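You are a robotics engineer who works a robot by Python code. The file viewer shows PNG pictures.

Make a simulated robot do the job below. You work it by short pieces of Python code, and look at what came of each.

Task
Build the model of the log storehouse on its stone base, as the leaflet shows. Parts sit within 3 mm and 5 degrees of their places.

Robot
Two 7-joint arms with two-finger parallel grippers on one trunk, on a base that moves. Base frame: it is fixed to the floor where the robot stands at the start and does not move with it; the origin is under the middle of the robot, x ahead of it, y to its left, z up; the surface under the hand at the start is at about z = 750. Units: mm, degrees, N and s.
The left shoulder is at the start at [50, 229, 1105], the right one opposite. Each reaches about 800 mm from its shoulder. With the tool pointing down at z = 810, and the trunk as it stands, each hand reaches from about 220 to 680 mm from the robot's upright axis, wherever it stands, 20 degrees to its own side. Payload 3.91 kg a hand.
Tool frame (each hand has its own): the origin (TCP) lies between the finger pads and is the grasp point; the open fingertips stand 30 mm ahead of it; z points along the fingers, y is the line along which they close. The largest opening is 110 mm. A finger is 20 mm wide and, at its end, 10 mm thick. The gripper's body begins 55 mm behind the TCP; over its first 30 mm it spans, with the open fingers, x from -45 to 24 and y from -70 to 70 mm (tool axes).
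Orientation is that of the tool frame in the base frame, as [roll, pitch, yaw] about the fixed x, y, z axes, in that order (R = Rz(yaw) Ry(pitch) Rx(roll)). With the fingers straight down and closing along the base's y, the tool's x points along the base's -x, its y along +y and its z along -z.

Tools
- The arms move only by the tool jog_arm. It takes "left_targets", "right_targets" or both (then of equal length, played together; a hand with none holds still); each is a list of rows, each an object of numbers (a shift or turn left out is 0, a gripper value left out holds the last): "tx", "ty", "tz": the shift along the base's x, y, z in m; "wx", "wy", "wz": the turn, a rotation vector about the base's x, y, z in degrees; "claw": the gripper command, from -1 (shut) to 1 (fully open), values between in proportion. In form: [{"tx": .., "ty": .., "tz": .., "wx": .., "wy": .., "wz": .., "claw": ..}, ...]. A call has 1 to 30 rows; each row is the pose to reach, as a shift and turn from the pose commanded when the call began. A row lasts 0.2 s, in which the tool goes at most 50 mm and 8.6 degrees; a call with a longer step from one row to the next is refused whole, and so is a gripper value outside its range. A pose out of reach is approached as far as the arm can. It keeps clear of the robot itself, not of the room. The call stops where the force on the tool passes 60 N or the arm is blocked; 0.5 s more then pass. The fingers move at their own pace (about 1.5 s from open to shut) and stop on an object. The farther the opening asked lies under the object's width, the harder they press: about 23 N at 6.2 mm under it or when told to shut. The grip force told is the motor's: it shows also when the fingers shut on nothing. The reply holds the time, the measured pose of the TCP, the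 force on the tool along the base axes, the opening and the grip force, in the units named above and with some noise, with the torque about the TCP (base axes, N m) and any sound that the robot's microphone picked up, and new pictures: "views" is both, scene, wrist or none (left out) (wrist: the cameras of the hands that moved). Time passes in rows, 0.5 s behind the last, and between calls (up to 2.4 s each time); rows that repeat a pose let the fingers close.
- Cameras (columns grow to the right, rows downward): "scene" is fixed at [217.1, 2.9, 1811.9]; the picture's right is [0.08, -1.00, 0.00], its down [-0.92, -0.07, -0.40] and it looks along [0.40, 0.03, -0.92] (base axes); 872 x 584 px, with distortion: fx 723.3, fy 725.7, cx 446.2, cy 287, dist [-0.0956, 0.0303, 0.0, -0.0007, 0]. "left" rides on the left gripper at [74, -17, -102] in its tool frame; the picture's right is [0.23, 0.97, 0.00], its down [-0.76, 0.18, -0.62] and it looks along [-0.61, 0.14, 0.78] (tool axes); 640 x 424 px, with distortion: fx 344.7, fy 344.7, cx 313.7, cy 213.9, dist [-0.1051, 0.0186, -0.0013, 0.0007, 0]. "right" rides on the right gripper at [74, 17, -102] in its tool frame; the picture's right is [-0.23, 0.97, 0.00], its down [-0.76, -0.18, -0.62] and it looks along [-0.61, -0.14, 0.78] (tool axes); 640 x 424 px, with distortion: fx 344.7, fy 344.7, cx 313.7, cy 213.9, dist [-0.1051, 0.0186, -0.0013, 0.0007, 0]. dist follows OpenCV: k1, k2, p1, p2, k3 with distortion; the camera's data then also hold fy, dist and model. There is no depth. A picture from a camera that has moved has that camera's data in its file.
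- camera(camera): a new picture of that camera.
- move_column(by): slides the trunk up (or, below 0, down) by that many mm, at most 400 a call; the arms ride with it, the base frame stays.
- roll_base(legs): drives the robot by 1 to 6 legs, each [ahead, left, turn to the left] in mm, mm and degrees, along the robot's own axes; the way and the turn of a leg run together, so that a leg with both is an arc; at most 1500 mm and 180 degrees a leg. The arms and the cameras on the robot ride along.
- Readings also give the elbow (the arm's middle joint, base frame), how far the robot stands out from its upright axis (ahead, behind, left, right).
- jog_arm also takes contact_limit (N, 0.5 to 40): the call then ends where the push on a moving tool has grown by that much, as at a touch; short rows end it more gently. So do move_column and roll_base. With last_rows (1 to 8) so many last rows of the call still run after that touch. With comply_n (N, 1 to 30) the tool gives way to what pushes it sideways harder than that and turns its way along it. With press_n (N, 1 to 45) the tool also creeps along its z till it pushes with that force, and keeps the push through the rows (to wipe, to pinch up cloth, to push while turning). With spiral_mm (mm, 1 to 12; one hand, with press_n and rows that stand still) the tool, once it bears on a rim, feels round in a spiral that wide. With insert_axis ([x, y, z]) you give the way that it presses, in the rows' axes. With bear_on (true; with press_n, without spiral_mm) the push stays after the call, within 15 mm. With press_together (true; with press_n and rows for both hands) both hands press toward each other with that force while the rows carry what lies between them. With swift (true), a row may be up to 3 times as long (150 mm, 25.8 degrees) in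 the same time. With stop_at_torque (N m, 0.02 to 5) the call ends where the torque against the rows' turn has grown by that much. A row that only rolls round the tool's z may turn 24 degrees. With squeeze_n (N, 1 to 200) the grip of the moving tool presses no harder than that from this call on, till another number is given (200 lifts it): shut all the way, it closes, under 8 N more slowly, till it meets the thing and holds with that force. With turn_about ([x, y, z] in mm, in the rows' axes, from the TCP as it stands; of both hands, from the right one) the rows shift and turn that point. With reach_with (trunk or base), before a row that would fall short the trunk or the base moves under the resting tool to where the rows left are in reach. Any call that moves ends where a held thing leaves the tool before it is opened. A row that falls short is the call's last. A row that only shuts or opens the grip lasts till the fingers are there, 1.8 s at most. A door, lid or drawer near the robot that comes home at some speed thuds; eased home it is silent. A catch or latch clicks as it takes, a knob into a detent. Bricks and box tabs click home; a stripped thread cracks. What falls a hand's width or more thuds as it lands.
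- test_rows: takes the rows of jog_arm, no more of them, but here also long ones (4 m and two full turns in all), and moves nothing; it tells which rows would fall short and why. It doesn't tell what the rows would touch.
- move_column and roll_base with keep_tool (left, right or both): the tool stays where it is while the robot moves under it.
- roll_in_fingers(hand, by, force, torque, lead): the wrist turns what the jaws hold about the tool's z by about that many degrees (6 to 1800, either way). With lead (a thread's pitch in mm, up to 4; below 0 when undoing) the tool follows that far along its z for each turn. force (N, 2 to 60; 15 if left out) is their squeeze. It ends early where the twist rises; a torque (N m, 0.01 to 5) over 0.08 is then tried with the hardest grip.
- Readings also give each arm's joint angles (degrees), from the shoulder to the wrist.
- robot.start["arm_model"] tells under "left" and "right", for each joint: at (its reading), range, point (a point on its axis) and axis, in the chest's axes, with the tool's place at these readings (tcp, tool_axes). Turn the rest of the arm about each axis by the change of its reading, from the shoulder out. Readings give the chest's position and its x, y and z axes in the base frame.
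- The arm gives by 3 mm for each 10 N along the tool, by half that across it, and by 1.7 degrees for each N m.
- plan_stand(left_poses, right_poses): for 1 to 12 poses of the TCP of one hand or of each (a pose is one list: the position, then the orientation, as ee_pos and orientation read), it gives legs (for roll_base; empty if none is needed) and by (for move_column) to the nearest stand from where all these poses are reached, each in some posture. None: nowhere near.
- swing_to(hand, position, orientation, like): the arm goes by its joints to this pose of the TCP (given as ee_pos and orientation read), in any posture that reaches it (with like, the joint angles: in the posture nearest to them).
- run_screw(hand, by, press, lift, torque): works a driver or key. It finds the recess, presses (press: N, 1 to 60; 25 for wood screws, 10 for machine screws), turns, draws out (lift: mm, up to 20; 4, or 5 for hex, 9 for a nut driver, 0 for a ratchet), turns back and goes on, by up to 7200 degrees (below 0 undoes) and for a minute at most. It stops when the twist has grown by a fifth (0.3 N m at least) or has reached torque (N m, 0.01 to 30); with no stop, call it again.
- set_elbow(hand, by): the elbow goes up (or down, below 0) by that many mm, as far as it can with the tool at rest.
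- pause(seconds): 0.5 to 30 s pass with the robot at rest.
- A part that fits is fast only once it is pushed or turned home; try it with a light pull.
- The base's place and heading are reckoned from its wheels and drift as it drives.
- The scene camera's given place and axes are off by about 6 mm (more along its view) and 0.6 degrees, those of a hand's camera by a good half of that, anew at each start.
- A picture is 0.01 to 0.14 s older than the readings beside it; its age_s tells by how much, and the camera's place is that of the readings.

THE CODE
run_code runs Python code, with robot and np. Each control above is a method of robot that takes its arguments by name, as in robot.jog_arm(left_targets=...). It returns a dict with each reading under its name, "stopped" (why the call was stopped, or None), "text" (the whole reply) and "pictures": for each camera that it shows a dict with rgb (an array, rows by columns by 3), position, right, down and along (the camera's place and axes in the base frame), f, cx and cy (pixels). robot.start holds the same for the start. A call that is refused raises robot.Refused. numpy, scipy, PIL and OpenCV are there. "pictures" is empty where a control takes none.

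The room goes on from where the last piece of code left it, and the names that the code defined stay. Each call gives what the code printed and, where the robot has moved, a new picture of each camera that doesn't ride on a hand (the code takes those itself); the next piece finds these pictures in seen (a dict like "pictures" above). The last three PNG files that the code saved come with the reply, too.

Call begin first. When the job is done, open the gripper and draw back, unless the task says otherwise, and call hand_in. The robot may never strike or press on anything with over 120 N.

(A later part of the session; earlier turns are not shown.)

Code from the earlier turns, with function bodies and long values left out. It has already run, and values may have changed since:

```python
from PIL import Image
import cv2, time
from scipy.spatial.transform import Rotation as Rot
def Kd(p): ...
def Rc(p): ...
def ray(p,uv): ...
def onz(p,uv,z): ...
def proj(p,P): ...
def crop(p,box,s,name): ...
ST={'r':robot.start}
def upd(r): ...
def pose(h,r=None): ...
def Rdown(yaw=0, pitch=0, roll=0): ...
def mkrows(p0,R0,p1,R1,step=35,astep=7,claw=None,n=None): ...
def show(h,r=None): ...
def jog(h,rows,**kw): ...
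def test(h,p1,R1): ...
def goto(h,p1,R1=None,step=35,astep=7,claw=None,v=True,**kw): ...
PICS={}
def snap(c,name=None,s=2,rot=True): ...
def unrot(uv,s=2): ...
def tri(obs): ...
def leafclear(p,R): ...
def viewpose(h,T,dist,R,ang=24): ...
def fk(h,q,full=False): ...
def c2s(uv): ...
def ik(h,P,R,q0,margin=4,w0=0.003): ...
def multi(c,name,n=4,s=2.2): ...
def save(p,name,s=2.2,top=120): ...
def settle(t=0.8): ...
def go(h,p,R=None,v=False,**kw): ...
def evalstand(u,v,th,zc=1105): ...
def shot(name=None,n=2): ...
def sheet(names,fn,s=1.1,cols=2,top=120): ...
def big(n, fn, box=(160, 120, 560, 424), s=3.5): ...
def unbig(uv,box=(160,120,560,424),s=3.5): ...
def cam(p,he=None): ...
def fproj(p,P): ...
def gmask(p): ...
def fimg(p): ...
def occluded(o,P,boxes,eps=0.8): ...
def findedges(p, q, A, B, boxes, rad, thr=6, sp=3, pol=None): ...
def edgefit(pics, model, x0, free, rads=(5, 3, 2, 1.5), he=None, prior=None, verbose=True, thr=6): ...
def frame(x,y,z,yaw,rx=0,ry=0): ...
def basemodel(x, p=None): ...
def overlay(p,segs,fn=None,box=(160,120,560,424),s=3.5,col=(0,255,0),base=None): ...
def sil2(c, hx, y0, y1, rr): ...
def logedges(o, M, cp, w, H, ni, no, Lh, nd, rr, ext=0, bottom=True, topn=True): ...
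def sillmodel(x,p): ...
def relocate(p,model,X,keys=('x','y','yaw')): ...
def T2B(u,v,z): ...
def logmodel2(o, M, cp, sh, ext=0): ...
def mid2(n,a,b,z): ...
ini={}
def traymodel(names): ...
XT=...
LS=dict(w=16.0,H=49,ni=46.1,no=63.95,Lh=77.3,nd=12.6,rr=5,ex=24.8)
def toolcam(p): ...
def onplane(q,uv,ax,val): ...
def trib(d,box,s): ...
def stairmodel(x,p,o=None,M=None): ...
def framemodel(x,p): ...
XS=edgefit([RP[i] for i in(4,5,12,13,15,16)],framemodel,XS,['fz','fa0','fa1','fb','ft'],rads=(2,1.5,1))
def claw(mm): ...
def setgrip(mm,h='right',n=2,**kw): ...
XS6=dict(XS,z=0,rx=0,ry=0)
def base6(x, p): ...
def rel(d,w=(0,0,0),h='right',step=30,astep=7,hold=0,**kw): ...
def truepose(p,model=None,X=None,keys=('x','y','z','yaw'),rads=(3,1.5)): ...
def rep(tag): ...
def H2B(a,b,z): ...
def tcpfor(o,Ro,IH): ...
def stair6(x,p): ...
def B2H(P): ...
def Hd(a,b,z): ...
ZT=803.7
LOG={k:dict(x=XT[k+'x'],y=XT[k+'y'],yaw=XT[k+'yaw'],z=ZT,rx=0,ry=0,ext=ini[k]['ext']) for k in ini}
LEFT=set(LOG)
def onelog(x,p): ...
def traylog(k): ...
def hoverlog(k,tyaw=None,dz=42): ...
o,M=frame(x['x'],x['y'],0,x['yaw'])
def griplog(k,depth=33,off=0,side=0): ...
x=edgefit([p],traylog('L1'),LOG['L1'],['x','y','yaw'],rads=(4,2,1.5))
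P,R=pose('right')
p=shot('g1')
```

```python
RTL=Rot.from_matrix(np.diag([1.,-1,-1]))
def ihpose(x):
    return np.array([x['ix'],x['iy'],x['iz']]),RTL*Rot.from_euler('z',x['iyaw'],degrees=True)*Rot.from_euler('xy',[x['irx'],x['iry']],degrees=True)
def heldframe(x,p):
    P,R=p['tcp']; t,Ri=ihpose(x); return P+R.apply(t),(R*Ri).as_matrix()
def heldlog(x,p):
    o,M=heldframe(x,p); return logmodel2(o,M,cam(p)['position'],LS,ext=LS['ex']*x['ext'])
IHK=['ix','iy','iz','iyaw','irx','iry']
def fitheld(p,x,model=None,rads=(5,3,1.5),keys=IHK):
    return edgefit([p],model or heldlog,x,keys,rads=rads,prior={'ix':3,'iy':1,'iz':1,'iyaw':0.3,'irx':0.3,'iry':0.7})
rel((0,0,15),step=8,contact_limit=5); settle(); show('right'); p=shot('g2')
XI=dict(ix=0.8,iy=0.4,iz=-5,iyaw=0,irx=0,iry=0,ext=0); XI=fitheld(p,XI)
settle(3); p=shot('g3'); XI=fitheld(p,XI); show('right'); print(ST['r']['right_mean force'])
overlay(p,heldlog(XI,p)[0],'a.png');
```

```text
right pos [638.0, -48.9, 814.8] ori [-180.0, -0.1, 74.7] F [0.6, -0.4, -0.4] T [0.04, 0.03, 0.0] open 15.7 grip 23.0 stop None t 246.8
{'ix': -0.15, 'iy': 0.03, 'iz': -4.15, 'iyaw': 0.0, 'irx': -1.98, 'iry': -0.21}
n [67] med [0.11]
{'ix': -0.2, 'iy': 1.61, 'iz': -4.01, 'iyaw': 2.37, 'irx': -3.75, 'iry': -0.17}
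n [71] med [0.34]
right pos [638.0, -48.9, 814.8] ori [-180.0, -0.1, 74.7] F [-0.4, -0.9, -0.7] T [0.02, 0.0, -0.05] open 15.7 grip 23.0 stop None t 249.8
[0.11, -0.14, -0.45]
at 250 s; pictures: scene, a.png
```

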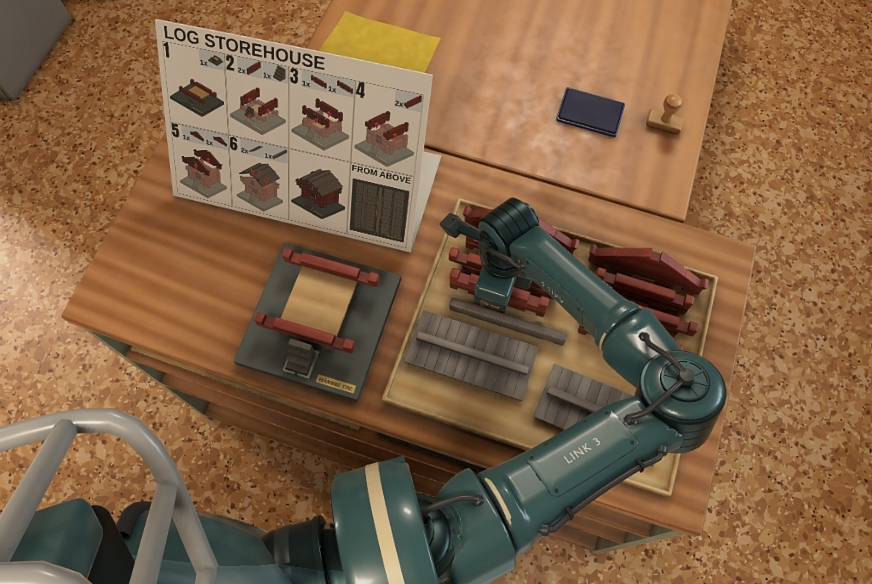

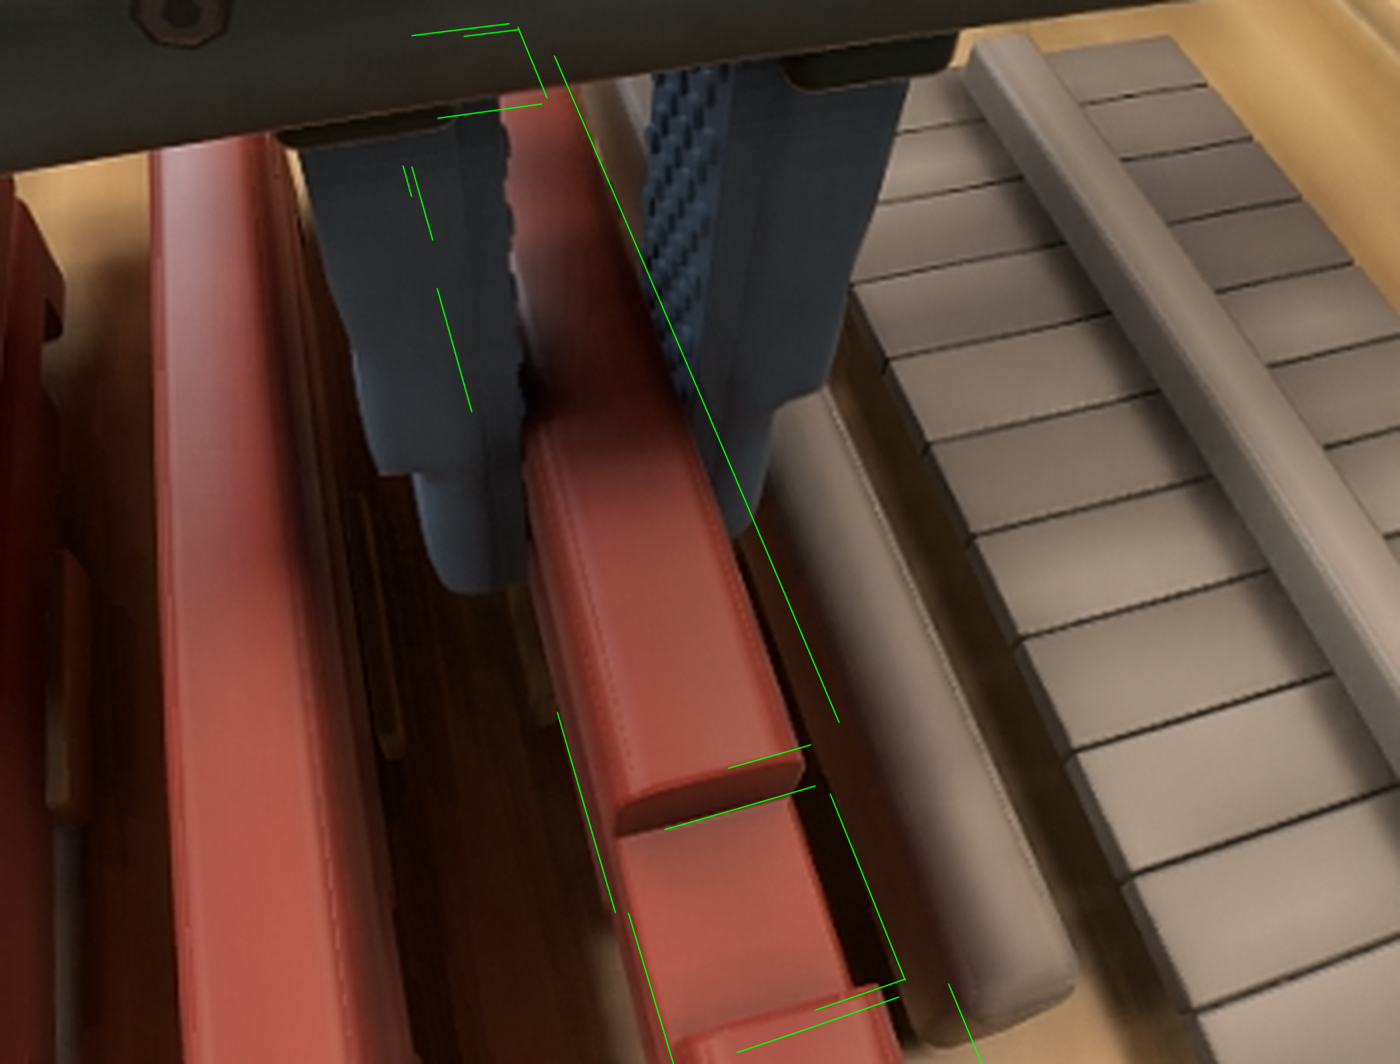

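```python
LEFT.discard('L1')
XI=dict(ix=0,iy=0.2,iz=-4.5,iyaw=0,irx=0,iry=0,ext=0)
def smooth(q,R,step=22,astep=5,**kw):
    # eased straight move
    p0,R0=pose('right'); d=np.array(q)-p0; w=(R*R0.inv()).as_rotvec(degrees=True)
    n=int(min(30,max(2,np.ceil(1.35*max(np.linalg.norm(d)/step,np.linalg.norm(w)/astep))))); t=np.arange(1,n+1)/n; s=0.3*t+0.7*(1-np.cos(np.pi*t))/2
    rows=[dict(zip(('tx','ty','tz','wx','wy','wz'),[float(v) for v in list(d*k/1000)+list(w*k)])) for k in s]
    r=jog('right',rows,**kw); st=r['stopped']; settle()
    if st: show('right',r); raise RuntimeError(st)
def logtarget(a,b,ztop,dyaw):
    return H2B(a,b,ztop),Rot.from_euler('z',XS['yaw']+dyaw,degrees=True)
P,R=pose('right'); smooth([P[0],P[1],885],R)
Z0=816.6; HH=24.6
o,Ro=logtarget(0,55,Z0+HH,180)
q,R=tcpfor(o+[0,0,48],Ro,ihpose(XI)); smooth(q,R); show('right')
q,R=tcpfor(o+[0,0,31],Ro,ihpose(XI)); smooth(q,R,step=8); p=shot('p0')
XI=fitheld(p,XI,rads=(2.5,1.5))
def housefit(p,held,XIx,extra=None,keys=('x','y','z','yaw'),rads=(4,2,1.2)):
    hb=held(XIx,p)[1]
    def m(x,p):
        S,B=(extra or base6)(x,p); return S,B+hb
    x=edgefit([p],m,XS6,list(keys),rads=rads,prior={'rx':0.3,'ry':0.3,'z':2},verbose=False); print('house d',np.array([x[k]-XS6[k] for k in keys]),'n',len(edgefit.rs[0]),'med',np.median(np.abs(edgefit.rs[0])).round(2))
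    return x,m
xh,m=housefit(p,heldlog,XI)
im=overlay(p,m(xh,p)[0],box=(100,120,640,424),s=2.7); overlay(p,heldlog(XI,p)[0],'a.png',box=(100,120,640,424),s=2.7,col=(255,255,0),base=im);
```

```text
right pos [616.6, 273.9, 886.2] ori [-180.0, -0.1, 166.2] F [-0.1, -1.0, -0.1] T [0.05, -0.01, 0.0] open 15.7 grip 23.1 stop None t 258.2
{'ix': 0.44, 'iy': -0.09, 'iz': -2.37, 'iyaw': -0.01, 'irx': 0.01, 'iry': -0.07}
n [33] med [0.13]
house d [-1.62  1.35  0.37 -0.17] n 252 med 0.23
at 260 s; pictures: scene, a.png
```

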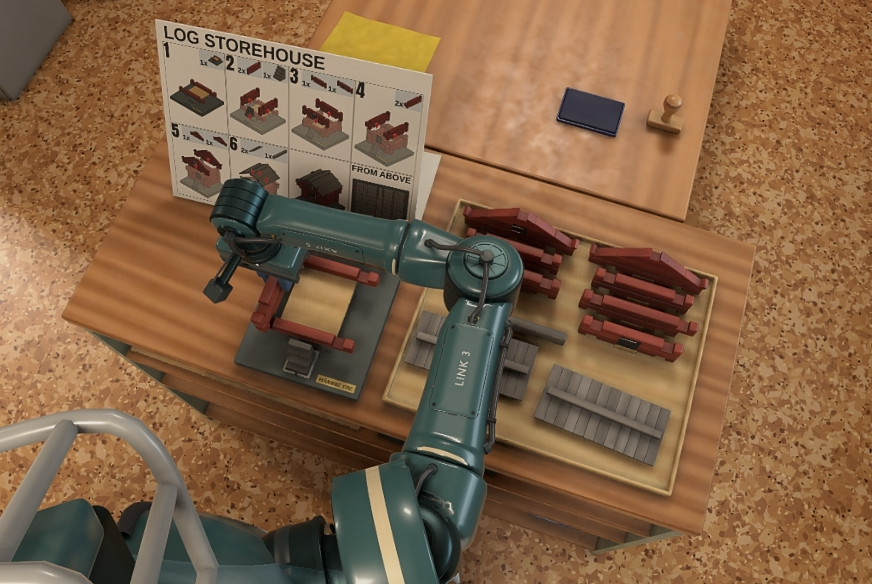

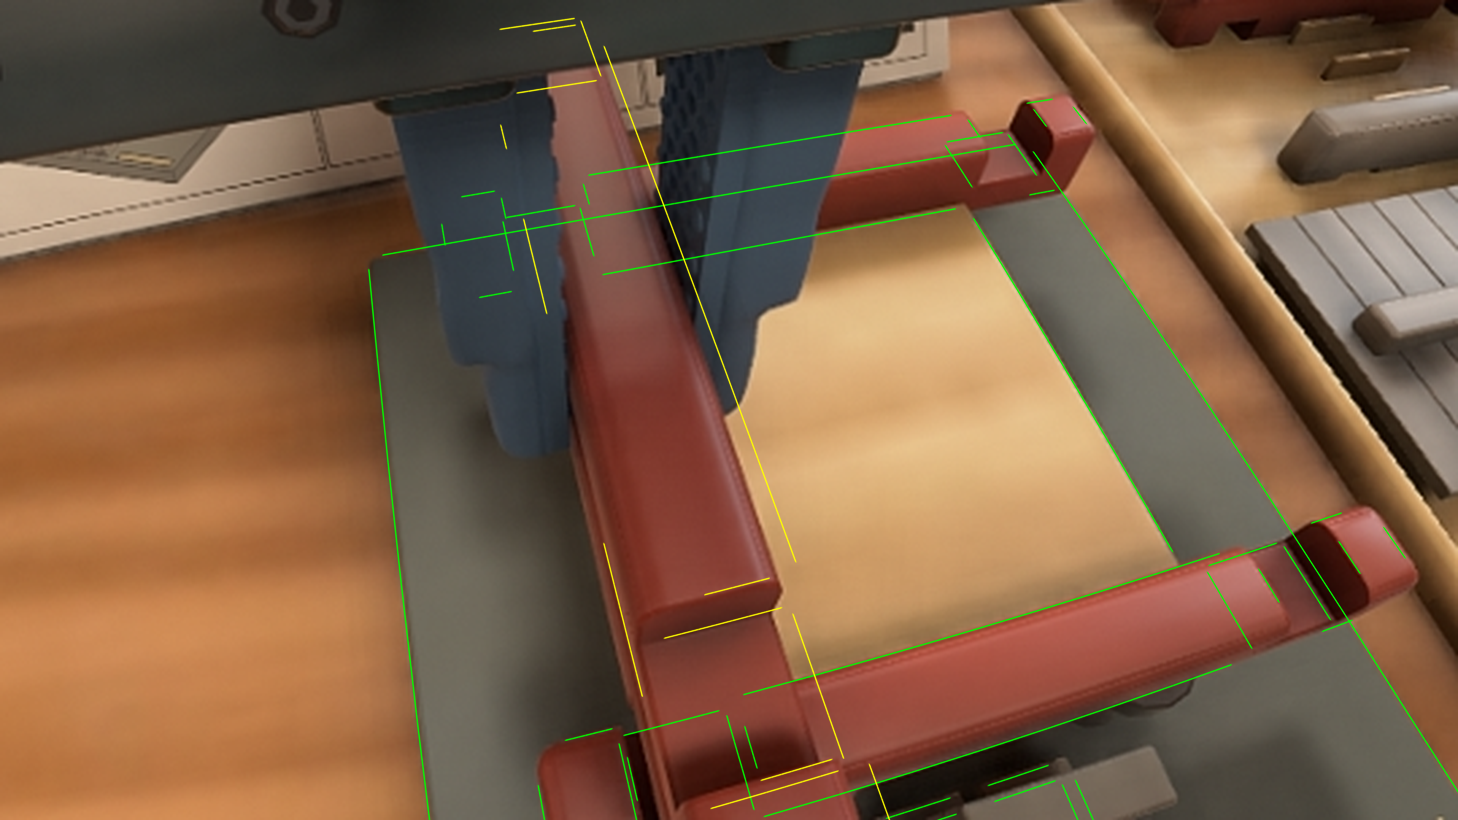

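```python
XI=dict(ix=0,iy=2.2,iz=-4.5,iyaw=0,irx=0,iry=0,ext=0); p=PICS['p0']
XI=fitheld(p,XI,rads=(3,2,1.5))
XI2=edgefit([p],heldlog,XI,IHK,rads=(1.5,1.5))
overlay(p,heldlog(XI2,p)[0],'a.png',box=(260,200,460,424),s=4.5)
tc=toolcam(PICS['t1'])
print(onplane(tc,unbig([(1045,950)],(20,150,220,330),6),0,10),onplane(tc,unbig([(1043,705)],(20,150,220,330),6),0,-10))
print(onplane(tc,unbig([(333,863)],(400,110,620,270),6),0,10),onplane(tc,unbig([(227,665)],(400,110,620,270),6),0,-10))
```

```text
{'ix': 0.59, 'iy': 2.33, 'iz': -4.43, 'iyaw': -0.76, 'irx': 0.89, 'iry': 0.03}
n [74] med [0.06]
{'ix': 0.58, 'iy': 2.32, 'iz': -4.38, 'iyaw': -0.76, 'irx': 0.88, 'iry': 0.03}
n [74] med [0.06]
[[10.   55.88 30.11]] [[-10.    56.33  32.04]]
[[ 10.   -57.23  31.47]] [[-10.   -58.27  33.2 ]]
at 260 s; pictures: a.png
```

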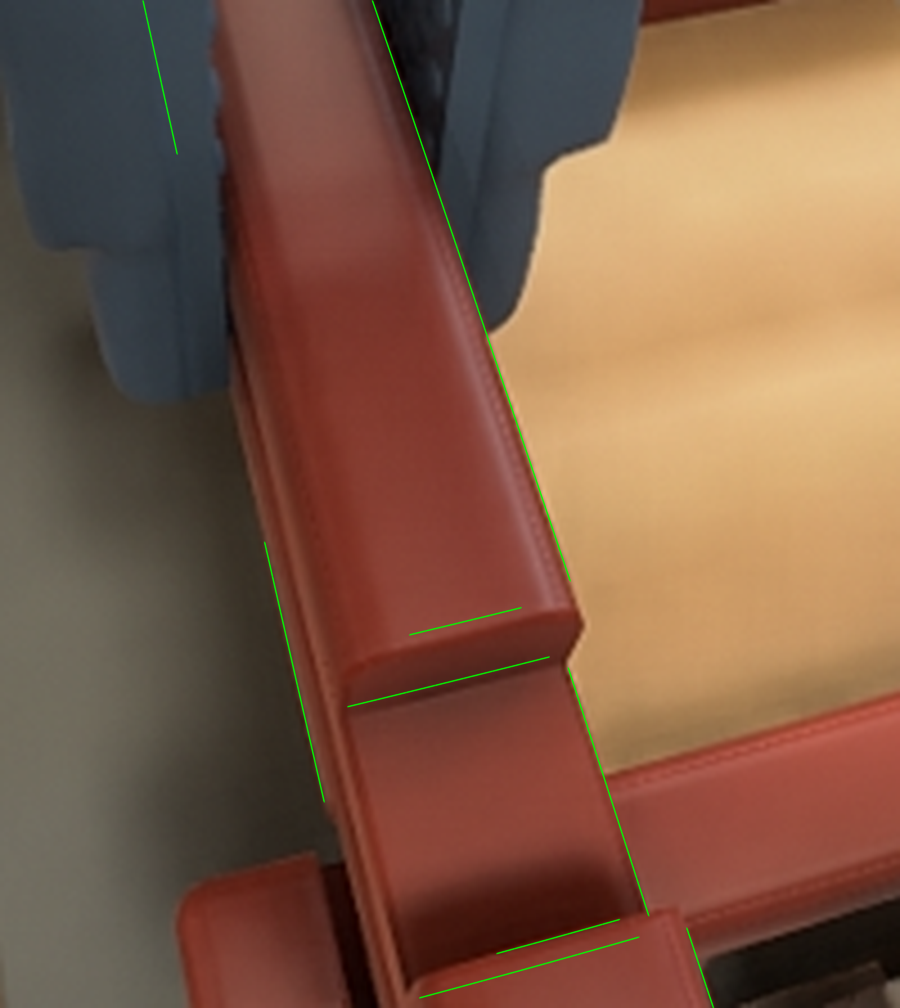

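```python
print('closed',onplane(tc,unbig([(604,565),(515,565),(680,540)]),0,10))
print('22mm?/27',onplane(tc,unbig([(482,592),(718,538)]),0,10))
print('52',onplane(tc,unbig([(372,611),(818,519)]),0,10))
print('stairs',onplane(tc,unbig([(447,597),(752,532)]),0,10))
print('log',onplane(tc,unbig([(527,585)]),0,10))
bx2=(250,230,420,310)
ims=[np.array(Image.fromarray(PICS[n]['rgb'][::-1,::-1].copy()).crop(bx2).resize((170*5,80*5),Image.LANCZOS)) for n in('s7','g0','p0','s6')]
Image.fromarray(np.vstack([np.hstack(ims[:2]),np.hstack(ims[2:])])).save('a.png')
```

```text
closed [[10.   -0.52 31.66]
 [10.   10.11 26.84]
 [10.   -9.77 29.43]]
22mm?/27 [[ 10.    14.24  31.92]
 [ 10.   -14.68  31.08]]
52 [[ 10.    27.12  30.89]
 [ 10.   -27.69  31.92]]
stairs [[ 10.    18.36  31.31]
 [ 10.   -19.05  31.47]]
log [[10.    8.86 32.58]]
at 260 s; pictures: a.png
```

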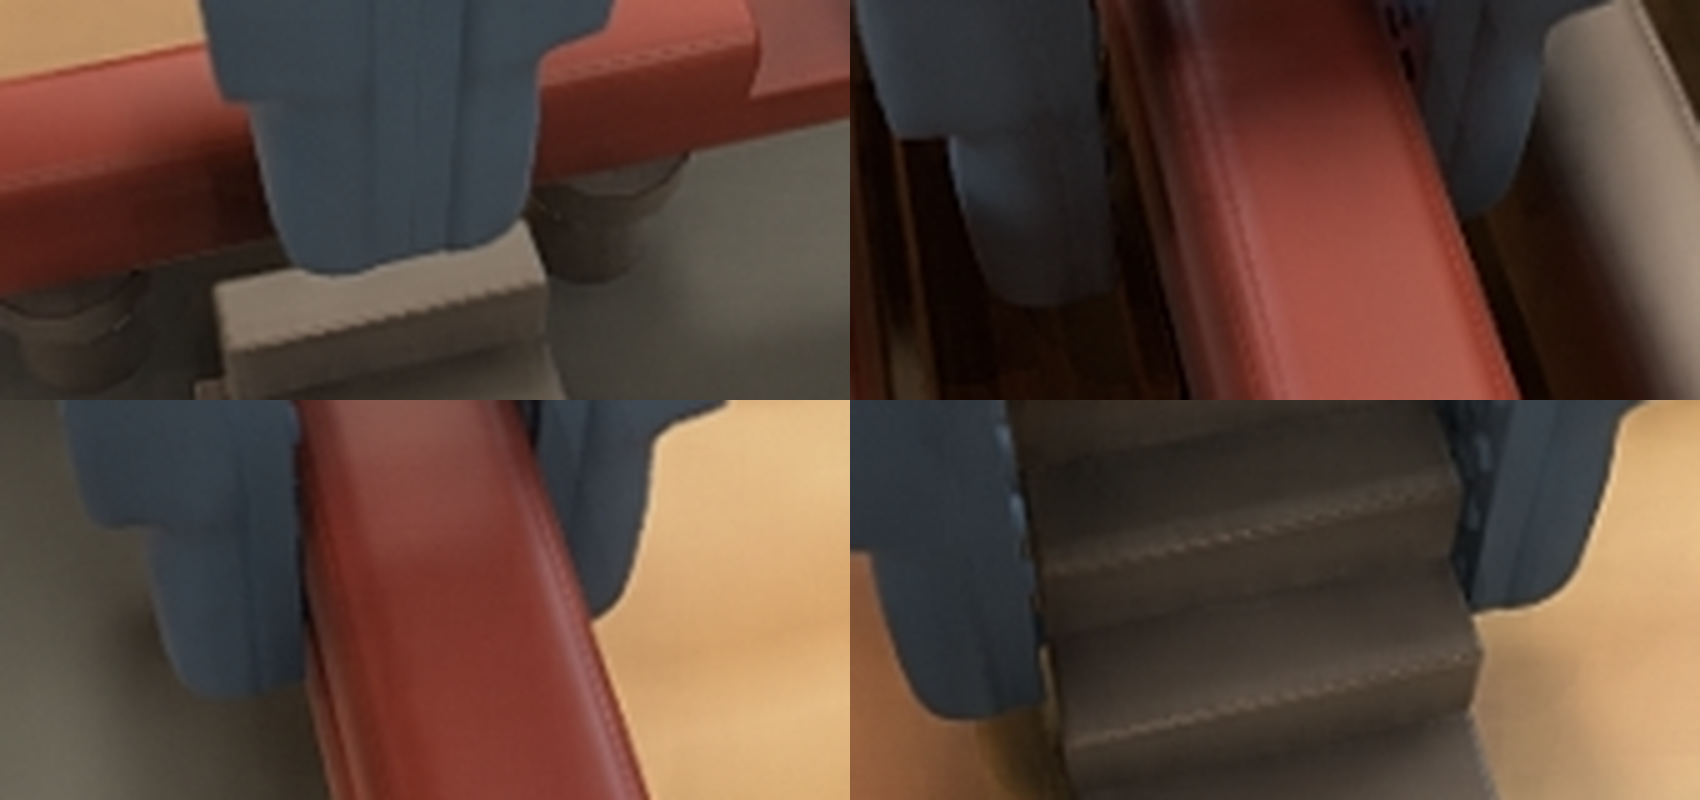

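```python
print('closed',onplane(tc,unbig([(582,130),(661,120),(576,450),(640,440)]),0,10))
print('closed outer',onplane(tc,unbig([(418,130),(797,100),(472,452),(742,400)]),0,10))
print('log outer',onplane(tc,unbig([(303,152),(908,82),(380,470),(826,388)]),0,10))
print('27 outer',onplane(tc,unbig([(218,165),(978,72),(320,484),(880,378)]),0,10))
big('p0','a.png',box=(230,130,450,330),s=5)
```

```text
closed [[ 10.     2.91 -38.59]
 [ 10.    -3.09 -38.35]
 [ 10.     3.08   4.76]
 [ 10.    -3.63   5.3 ]]
closed outer [[ 10.    14.71 -41.06]
 [ 10.   -13.79 -38.26]
 [ 10.    13.49   1.35]
 [ 10.   -14.14   1.63]]
log outer [[ 10.    22.78 -40.75]
 [ 10.   -22.9  -38.4 ]
 [ 10.    22.5    1.36]
 [ 10.   -23.39   2.55]]
27 outer [[ 10.    28.61 -40.84]
 [ 10.   -28.9  -38.37]
 [ 10.    28.37   1.77]
 [ 10.   -29.46   2.74]]
at 260 s; pictures: a.png
```

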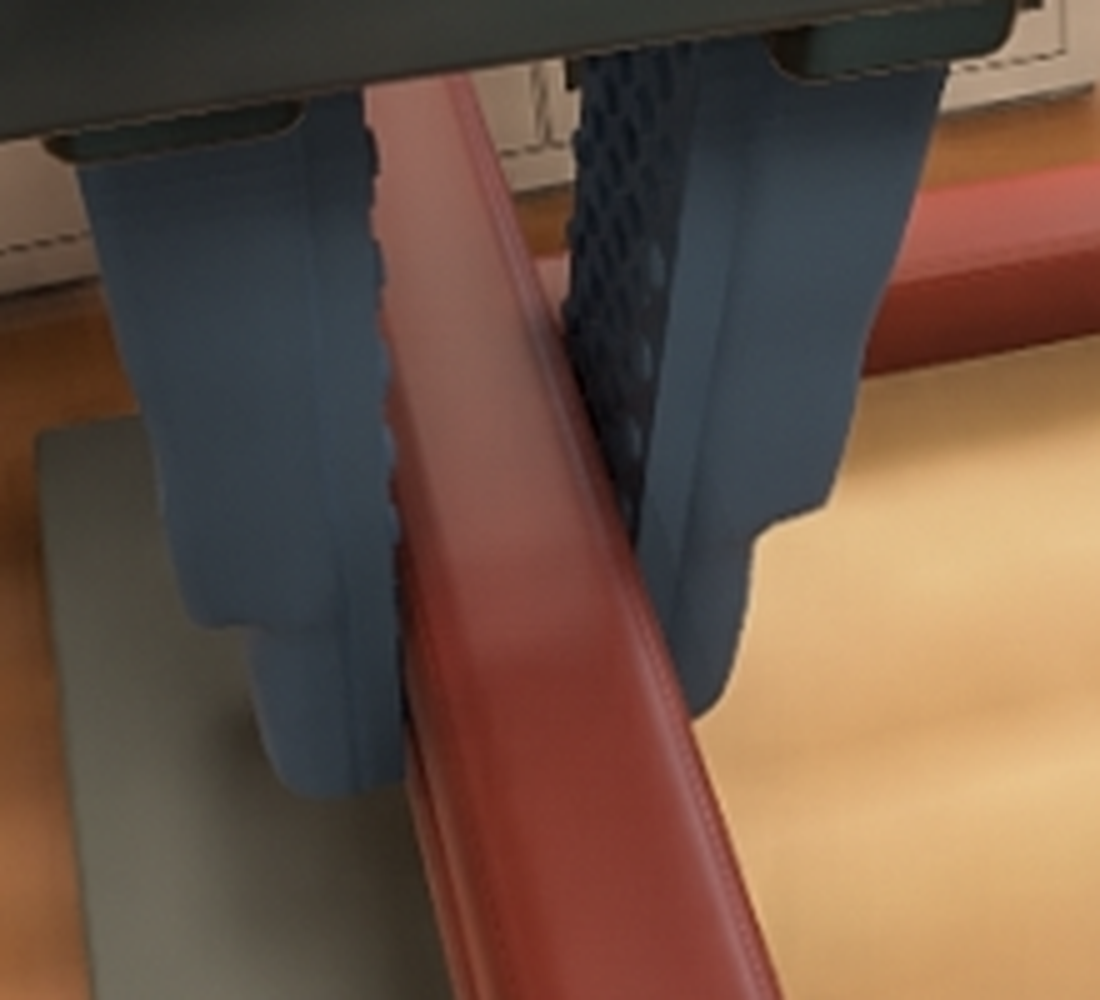

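```python
for n in ['t1','t2','c3','c7','s6','g0','g1','g2','g3','p0']:
    p=PICS[n]; P,R=p['tcp']; print(n,R.inv().apply(p['position']-P),np.round(R.inv().apply(p['along']),4),np.round(R.inv().apply(p['right']),4))
```

```text
t1 [  74.42   16.13 -101.4 ] [-0.61 -0.14  0.78] [-0.23  0.97 -0.  ]
t2 [  74.67   19.33 -100.21] [-0.61 -0.14  0.78] [-0.23  0.97 -0.  ]
c3 [  73.24   18.01 -100.47] [-0.61 -0.14  0.78] [-0.23  0.97 -0.  ]
c7 [  75.06   17.69 -101.72] [-0.6  -0.14  0.78] [-0.23  0.97 -0.  ]
s6 [  74.37   16.82 -100.16] [-0.61 -0.14  0.78] [-0.23  0.97  0.  ]
g0 [  74.38   15.85 -102.19] [-0.61 -0.14  0.78] [-0.23  0.97  0.  ]
g1 [  73.29   16.89 -103.07] [-0.61 -0.14  0.78] [-0.23  0.97 -0.  ]
g2 [  73.57   19.32 -100.17] [-0.61 -0.14  0.78] [-0.23  0.97 -0.  ]
g3 [  73.57   19.32 -100.17] [-0.61 -0.14  0.78] [-0.23  0.97 -0.  ]
p0 [  74.93   18.34 -100.07] [-0.61 -0.14  0.78] [-0.23  0.97  0.  ]
at 260 s; pictures: none, as the robot has not moved
```

```python
allp=[p for p in PICS.values() if 'tcp' in p and 'name' in p and p['name'][0] in 'ctsg']
MT=np.mean([p['tcp'][1].inv().apply(p['position']-p['tcp'][0]) for p in allp],0)
MR=Rot.concatenate([p['tcp'][1].inv()*Rot.from_matrix(Rc(p).T) for p in allp]); print(MT,np.std((MR*MR.mean().inv()).as_rotvec(degrees=True),0)); MR=MR.mean()
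MT=np.array([74.1,17.1,-101.6])
def tie(p):
    if p.get('tied'): return p
    Pr,Rr=p['tcp']; Rcam=Rot.from_matrix(Rc(p).T)*MR.inv(); R=Rot.concatenate([Rr,Rcam]).mean(); P=0.5*(Pr+p['position']-R.apply(MT))
    p['tcp']=(P,R); p['position']=P+R.apply(MT); p['right'],p['down'],p['along']=(R*MR).as_matrix().T; p['tied']=True; return p
_shot=shot
def shot(name=None,n=2): return tie(_shot(name,n))
def toolinhouse(p,xh):
    o0,M0=frame(XS['x'],XS['y'],800,XS['yaw']); o,M=frame(xh['x'],xh['y'],800+xh['z'],xh['yaw'],xh['rx'],xh['ry']); A=M0@M.T
    P,R=p['tcp']; return A@(P-o)+o0,Rot.from_matrix(A)*R
XI=dict(ix=0,iy=0.8,iz=-5.5,iyaw=0,irx=0,iry=0,ext=0); p=tie(PICS['p0']); XI=fitheld(p,XI,rads=(3,2,1.5))
def rep(tag):
    settle(0.8); p=shot(); xh,m=housefit(p,heldlog,XI); P,R=toolinhouse(p,xh); print('   ',tag,'true',B2H(P),(R*Rdown(XS['yaw']).inv()).as_rotvec(degrees=True))
rep('start')
for d in [(0.5,0,0),(0.5,0,0),(-1,0,0),(0,0.5,0),(0,-0.5,0),(0,0,10),(0,0,-10)]:
    rel(Hd(*d),step=5); rep(d)
```

```text
[  74.06   17.41 -101.  ] [0.09 0.08 0.08]
{'ix': -0.43, 'iy': 0.38, 'iz': -1.77, 'iyaw': -0.65, 'irx': -0.26, 'iry': -0.69}
n [97] med [0.12]
house d [-1.29  1.09  0.93 -0.06] n 260 med 0.24
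    start true [ -1.23  53.54 866.04] [ 0.03 -0.06  0.19]
house d [-0.06  1.05  0.39  0.01] n 263 med 0.23
    (0.5, 0, 0) true [ -0.22  53.88 865.91] [ 0.04 -0.02  0.14]
house d [-0.28  1.14  0.47 -0.01] n 264 med 0.22
    (0.5, 0, 0) true [  0.73  54.09 865.66] [0.07 0.   0.17]
house d [-0.76  0.71  0.58  0.06] n 263 med 0.24
    (-1, 0, 0) true [ -0.29  54.06 865.61] [0.02 0.01 0.14]
house d [-1.04  1.13  0.93 -0.05] n 266 med 0.26
    (0, 0.5, 0) true [ -0.56  54.7  866.34] [ 0.1  -0.01  0.17]
house d [-1.04  1.22  0.91 -0.04] n 267 med 0.25
    (0, -0.5, 0) true [ -0.53  54.6  866.27] [ 0.1  -0.01  0.16]
house d [-0.74  0.18  0.3  -0.03] n 264 med 0.23
    (0, 0, 10) true [ -0.1   53.94 876.34] [ 0.05 -0.01  0.16]
house d [ 0.01  1.1   1.61 -0.  ] n 262 med 0.25
    (0, 0, -10) true [ -0.17  53.71 865.5 ] [ 0.02 -0.02  0.14]
at 270 s; pictures: scene
```

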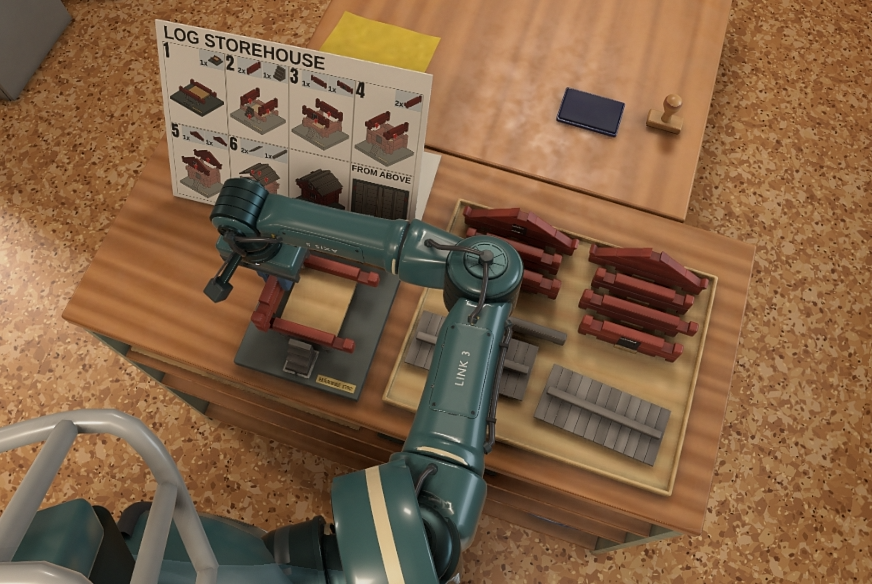

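```python
p=shot('p1')
for iz in(-6,-4,-2):
    XI=dict(ix=0,iy=0.5,iz=iz,iyaw=0,irx=0,iry=0,ext=0); XI=fitheld(p,XI,rads=(2.5,2,1.5))
XI=dict(ix=0,iy=0.5,iz=-5,iyaw=0,irx=0,iry=0,ext=0); XI=fitheld(p,XI,rads=(2.5,2,1.5))
xh,m=housefit(p,heldlog,XI)
def heldinhouse(p,xh,XI):
    P,R=toolinhouse(p,xh); t,Ri=ihpose(XI); return P+R.apply(t),R*Ri
o,Ro=heldinhouse(p,xh,XI)
print(B2H(o),[B2H(o+Ro.apply([s,0,-40])) for s in(55,-55)])
im=overlay(p,m(xh,p)[0],box=(260,200,460,424),s=4.5); overlay(p,heldlog(XI,p)[0],'a.png',box=(260,200,460,424),s=4.5,col=(255,255,0),base=im);
```

```text
{'ix': -0.43, 'iy': 0.37, 'iz': -1.75, 'iyaw': -0.68, 'irx': -0.29, 'iry': -0.73}
n [97] med [0.11]
{'ix': -0.43, 'iy': 0.37, 'iz': -1.76, 'iyaw': -0.68, 'irx': -0.28, 'iry': -0.74}
n [98] med [0.12]
{'ix': -0.42, 'iy': 0.38, 'iz': -1.81, 'iyaw': -0.69, 'irx': -0.27, 'iry': -0.74}
n [98] med [0.12]
{'ix': -0.43, 'iy': 0.37, 'iz': -1.75, 'iyaw': -0.68, 'irx': -0.29, 'iry': -0.74}
n [98] med [0.12]
house d [0.01 1.09 1.6  0.01] n 262 med 0.24
[  0.27  54.08 867.26] [array([-55.22,  54.83, 827.95]), array([ 54.77,  53.77, 826.58])]
at 270 s; pictures: a.png
```

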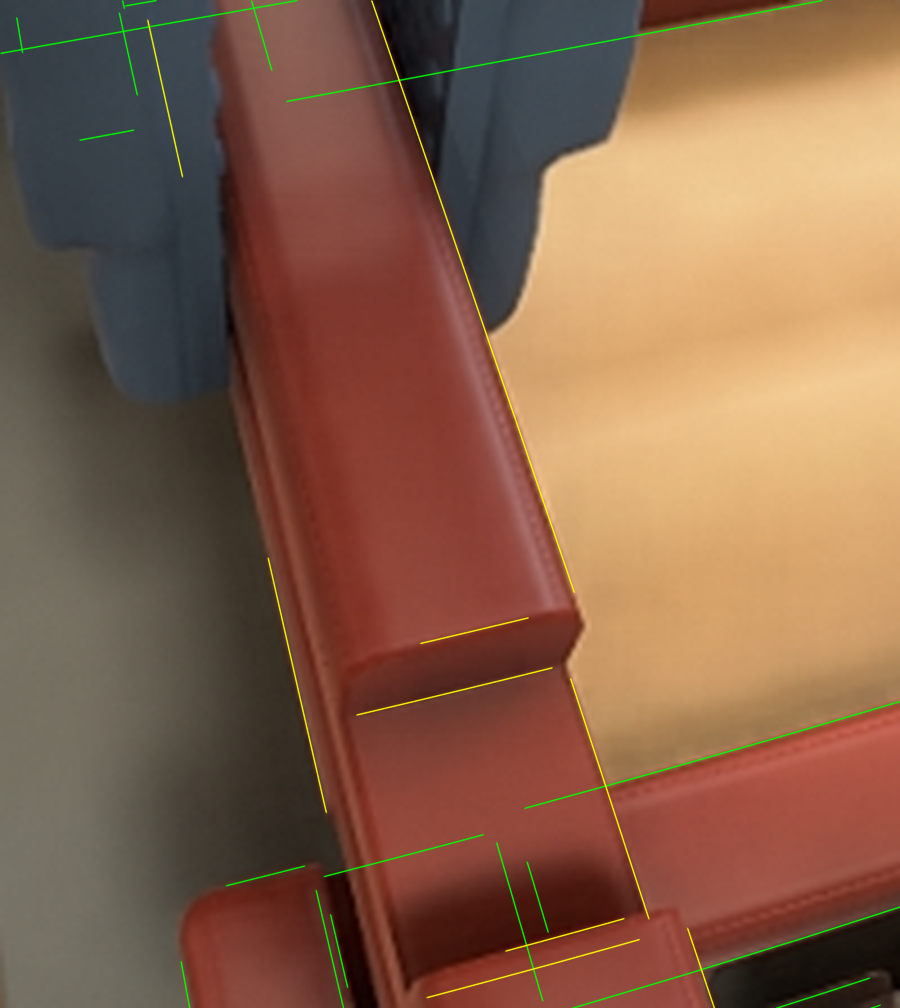

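```python
def drawobs(im,o,box,s,col=(0,255,255)):
    uv=(np.array([639,423])-o[2]-np.array(box[:2])+.5)*s-.5
    for u in uv: cv2.circle(im,(int(round(u[0])),int(round(u[1]))),2,col,-1)
    return im
XI=dict(ix=0.5,iy=1.1,iz=-6,iyaw=-0.7,irx=0.9,iry=0,ext=0); XI=fitheld(p,XI,rads=(1.5,1.5)); bx=(260,130,460,424)
im=overlay(p,heldlog(XI,p)[0],box=bx,s=3.7,col=(255,255,0)); im=drawobs(im,edgefit.obs[0],bx,3.7)
XI1=dict(ix=0,iy=0.5,iz=-5,iyaw=0,irx=0,iry=0,ext=0); XI1=fitheld(p,XI1,rads=(2.5,2,1.5))
im2=overlay(p,heldlog(XI1,p)[0],box=bx,s=3.7,col=(255,255,0)); im2=drawobs(im2,edgefit.obs[0],bx,3.7); Image.fromarray(np.hstack([im,im2])).save('a.png')
```

```text
{'ix': 0.65, 'iy': 1.58, 'iz': -6.04, 'iyaw': -0.64, 'irx': 0.86, 'iry': -0.16}
n [88] med [0.08]
{'ix': -0.43, 'iy': 0.37, 'iz': -1.75, 'iyaw': -0.68, 'irx': -0.29, 'iry': -0.74}
n [98] med [0.12]
at 270 s; pictures: a.png
```

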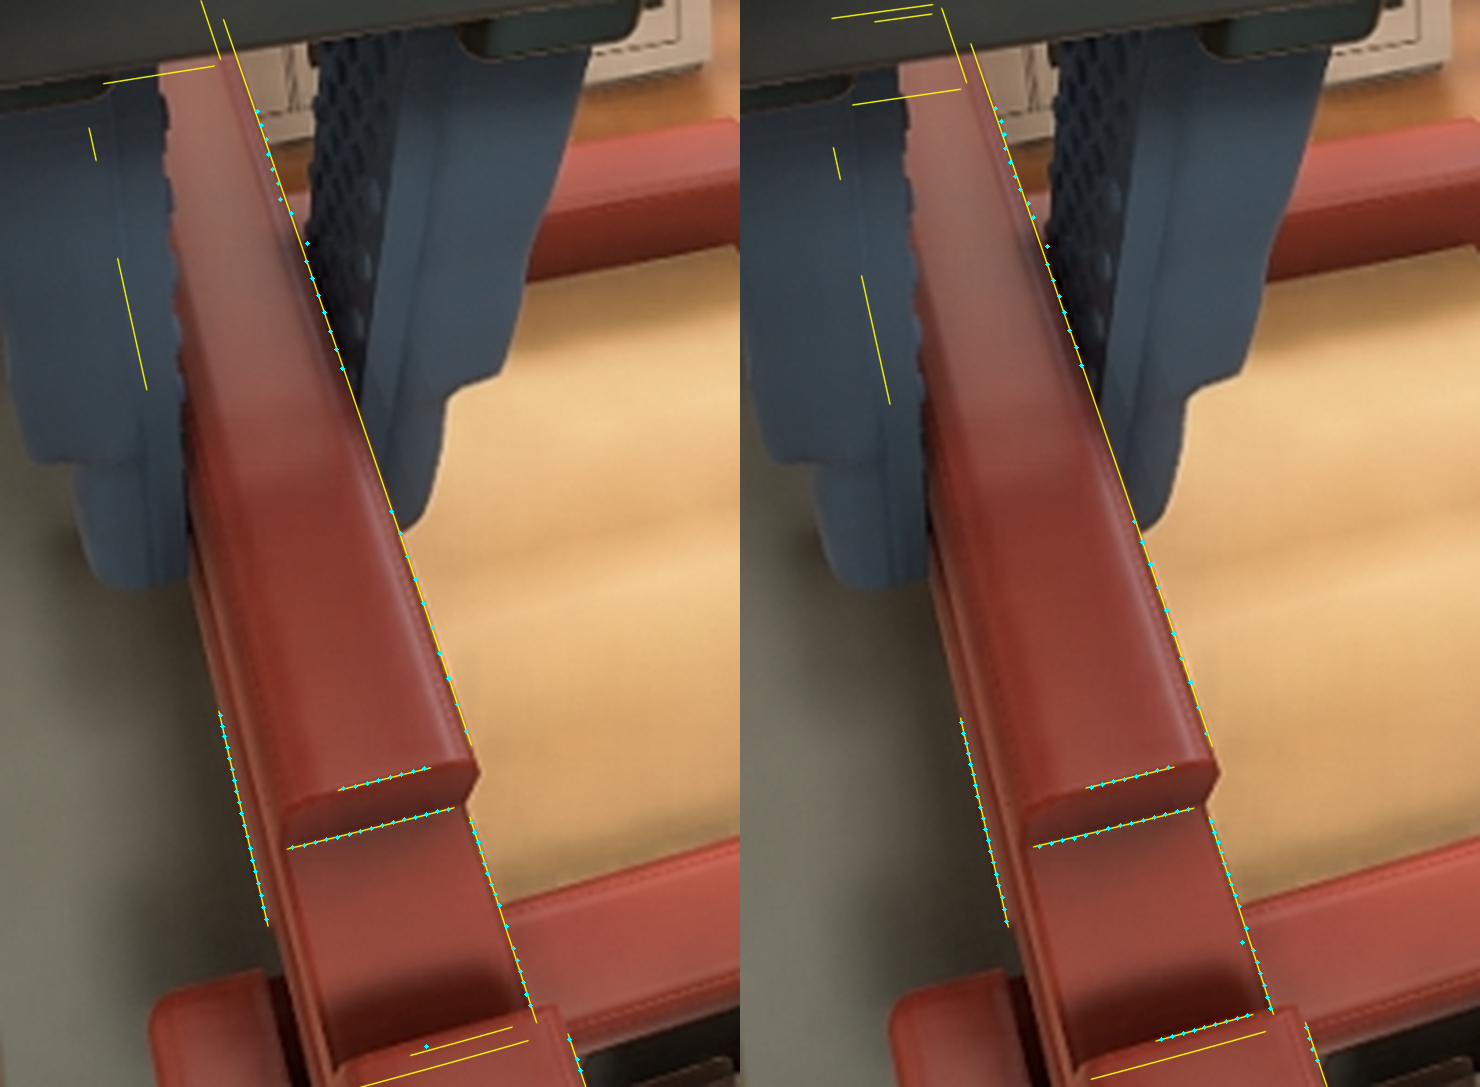

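```python
XI=XI1
def measure(tgt,held,extra=None,zref=-40,refit=True,name='m'):
    # tgt: (a,b,ztop,dyaw). returns the error of the held part in the house frame
    global XI
    p=shot(name)
    if refit: XI=edgefit([p],held,XI,IHK,rads=(2.5,1.5),prior={'ix':2,'iy':.5,'iz':1,'iyaw':0.3,'irx':0.2,'iry':0.5},verbose=False)
    nI=(len(edgefit.rs[0]),np.median(np.abs(edgefit.rs[0])).round(2))
    xh,m=housefit(p,held,XI,extra); o,Ro=heldinhouse(p,xh,XI); c=B2H(o+Ro.apply([0,0,zref]))
    w=(Rot.from_euler('z',-XS['yaw'],degrees=True)*Ro*Rot.from_euler('z',-tgt[3],degrees=True)).as_rotvec(degrees=True)
    e=np.array([c[0]-tgt[0],c[1]-tgt[1],B2H(o)[2]-tgt[2]])
    print('  IH',np.array([XI[k] for k in IHK]),nI,'err a,b,z',e,'rot',w)
    measure.last=(p,xh,m,held); measure.c=o+Ro.apply([0,0,zref])-toolinhouse(p,xh)[0]
    return e,w
def showlast(fn='a.png',box=(100,120,640,424),s=2.6):
    p,xh,m,held=measure.last; im=overlay(p,m(xh,p)[0],box=box,s=s); overlay(p,held(XI,p)[0],fn,box=box,s=s,col=(255,255,0),base=im)
def align(tgt,held,extra=None,tilt=False,n=3,tol=0.35,**kw):
    for i in range(n):
        e,w=measure(tgt,held,extra,**kw)
        if np.abs(e[:2]).max()<tol and abs(w[2])<0.2 and (not tilt or np.abs(w[:2]).max()<0.6): return e,w
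        if np.abs(e[:2]).max()>8 or np.abs(w).max()>5: raise RuntimeError('far off')
        ww=Hd(*(-w*[tilt,tilt,1])); d=Hd(-e[0],-e[1],0)+measure.c-Rot.from_rotvec(ww,degrees=True).apply(measure.c)
        rel(d,ww,contact_limit=4); settle()
    return measure(tgt,held,extra,**kw)
def down(dz,lim=3,step=2):
    r=rel((0,0,-dz),step=step,contact_limit=lim); st=r['stopped']; settle(); r=ST['r']; print('down',dz,'STOP' if st else 'free',st[:60] if st else '','z',r['right_ee_pos'][2],'F',r['right_mean force'],'T',r['right_torque'],'open',r['right_opening']); return st
tgt=(0,55,Z0+HH,180)
align(tgt,heldlog); down(9); align(tgt,heldlog); showlast()
```

```text
house d [0.01 1.11 1.63 0.01] n 264 med 0.26
  IH [-0.43  0.35 -1.72 -0.69 -0.3  -0.75] (98, np.float64(0.12)) err a,b,z [-0.23 -0.72 26.01] rot [ 0.32  0.73 -0.56]
house d [-0.81  0.69  1.03 -0.1 ] n 267 med 0.23
  IH [-0.42  0.33 -1.76 -0.73 -0.3  -0.74] (99, np.float64(0.14)) err a,b,z [-0.56  0.33 26.15] rot [ 0.36  0.76 -0.07]
house d [-0.69  0.32  0.61 -0.05] n 268 med 0.22
  IH [-0.44  0.34 -1.7  -0.71 -0.3  -0.75] (98, np.float64(0.11)) err a,b,z [ 0.73 -0.45 25.81] rot [ 0.38  0.78 -0.05]
house d [-0.1   1.54  0.59 -0.03] n 268 med 0.25
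  IH [-0.43  0.34 -1.71 -0.7  -0.31 -0.76] (99, np.float64(0.12)) err a,b,z [-0.5   0.18 26.68] rot [ 0.43  0.8  -0.06]
down 9 free  z 858.7 F [-0.31, -0.06, -0.56] T [-0.02, 0.01, -0.01] open 15.7
house d [-0.23  1.78  0.68 -0.02] n 259 med 0.24
  IH [-0.44  0.34 -1.68 -0.72 -0.31 -0.74] (101, np.float64(0.11)) err a,b,z [-0.    0.4  17.78] rot [ 0.3   0.77 -0.09]
house d [-0.22  1.75  0.61 -0.03] n 254 med 0.21
  IH [-0.44  0.34 -1.68 -0.72 -0.31 -0.74] (100, np.float64(0.11)) err a,b,z [ 0.03  0.39 17.85] rot [ 0.3   0.77 -0.09]
house d [-0.2   1.78  0.63 -0.03] n 257 med 0.23
  IH [-0.44  0.34 -1.69 -0.73 -0.31 -0.74] (101, np.float64(0.12)) err a,b,z [ 0.01  0.41 17.84] rot [ 0.3   0.76 -0.09]
house d [ 0.05  0.22  1.   -0.11] n 253 med 0.22
  IH [-0.44  0.34 -1.68 -0.73 -0.31 -0.72] (100, np.float64(0.11)) err a,b,z [-0.6  -0.87 17.59] rot [0.29 0.72 0.42]
at 280 s; pictures: scene, a.png
```

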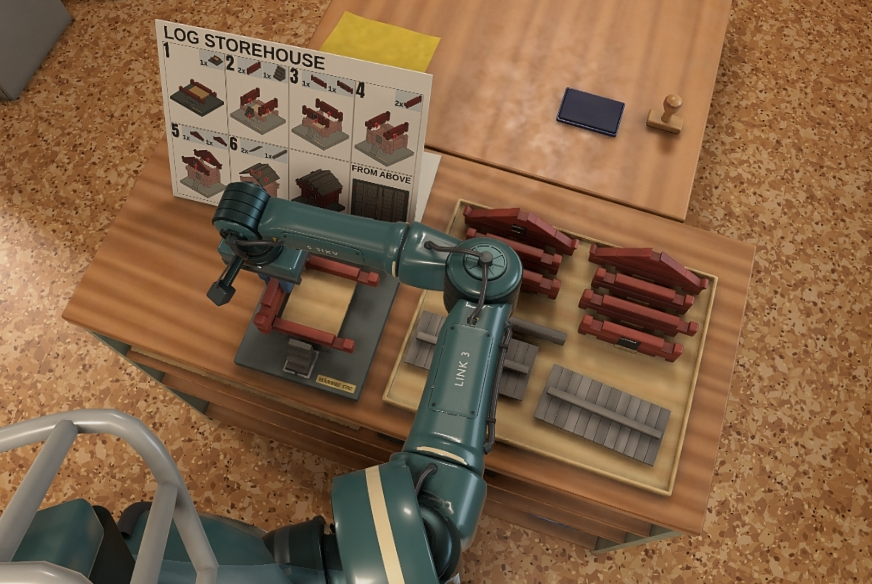

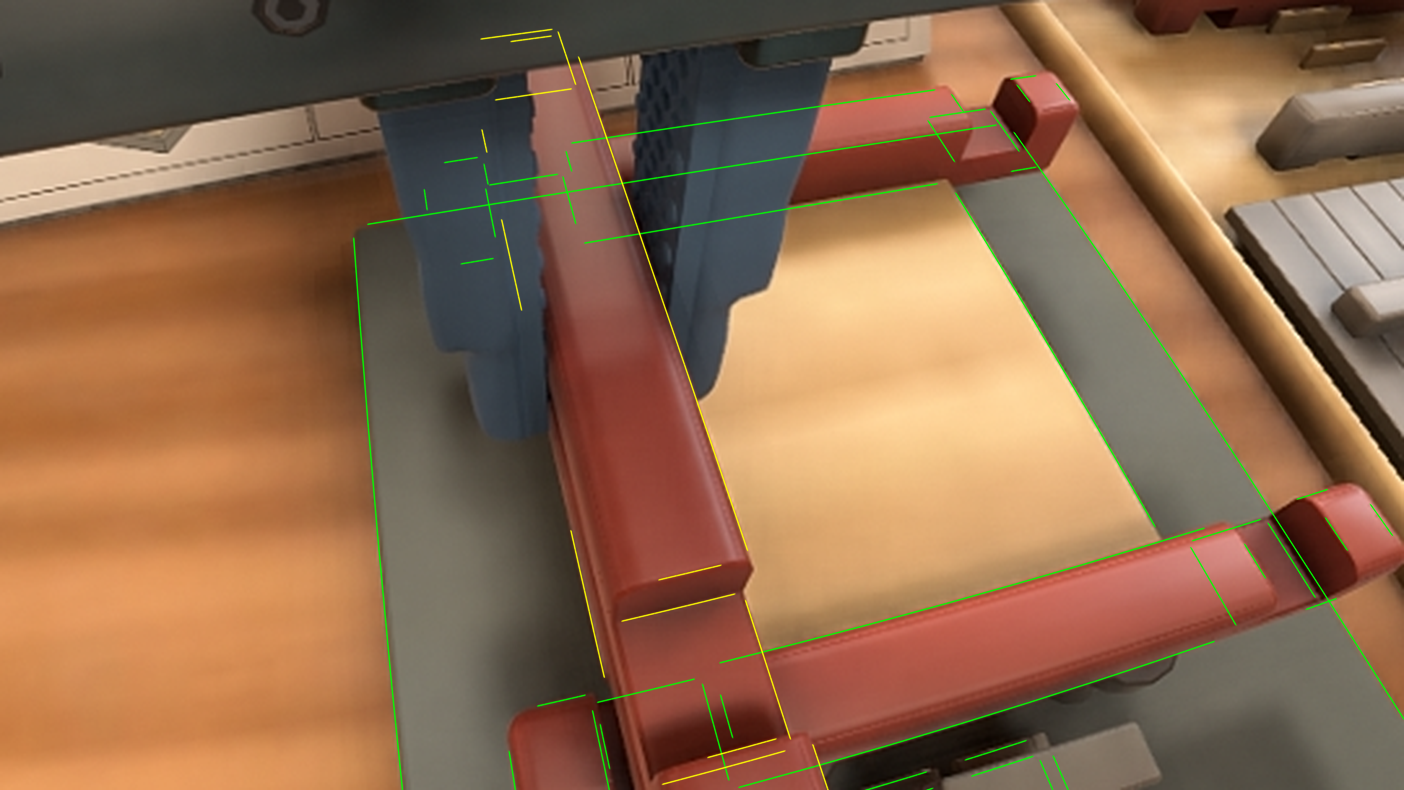

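```python
def stepdown(e,w,dz,g=0.7,lim=3,step=2,tilt=0):
    ww=Hd(*(-g*w*np.array([tilt,tilt,1]))); d=Hd(-g*e[0],-g*e[1],-dz)+measure.c-Rot.from_rotvec(ww,degrees=True).apply(measure.c)
    r=rel(d,ww,step=step,contact_limit=lim); st=r['stopped']; settle(); r=ST['r']; print('down',round(dz,1),'STOP '+st[:70] if st else 'free','z',r['right_ee_pos'][2],'F',r['right_mean force'],'T',r['right_torque'],'open',r['right_opening']); return st
stepdown(np.array([-.6,-.87]),np.array([0,0,.42]),3); e,w=measure(tgt,heldlog)
st=stepdown(e,w,6,g=0.5,step=1.5); e,w=measure(tgt,heldlog)
if not st: st=stepdown(e,w,e[2]+2,g=0.3,step=1.5); e,w=measure(tgt,heldlog)
showlast()
```

```text
down 3 free z 856.5 F [-0.22, -0.18, -0.65] T [0.0, 0.01, 0.03] open 15.7
house d [-0.9   1.15  1.17 -0.02] n 248 med 0.24
  IH [-0.44  0.33 -1.67 -0.75 -0.31 -0.71] (100, np.float64(0.1)) err a,b,z [-0.82  0.04 14.77] rot [ 0.4   0.65 -0.09]
down 6 free z 849.3 F [-0.27, 0.15, -0.27] T [-0.02, 0.01, 0.0] open 15.7
house d [-1.43  0.92  1.25  0.  ] n 251 med 0.24
  IH [-0.45  0.32 -1.68 -0.77 -0.31 -0.72] (101, np.float64(0.1)) err a,b,z [0.53 0.   8.6 ] rot [ 0.4   0.74 -0.14]
down 10.6 free z 838.7 F [-0.06, 0.18, -0.41] T [-0.03, -0.02, 0.03] open 15.7
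house d [-0.07  1.05  0.31 -0.09] n 221 med 0.2
  IH [-0.45  0.3  -1.66 -0.82 -0.31 -0.71] (100, np.float64(0.08)) err a,b,z [-0.1  -0.61 -1.64] rot [ 0.45  0.74 -0.16]
at 286 s; pictures: scene, a.png
```

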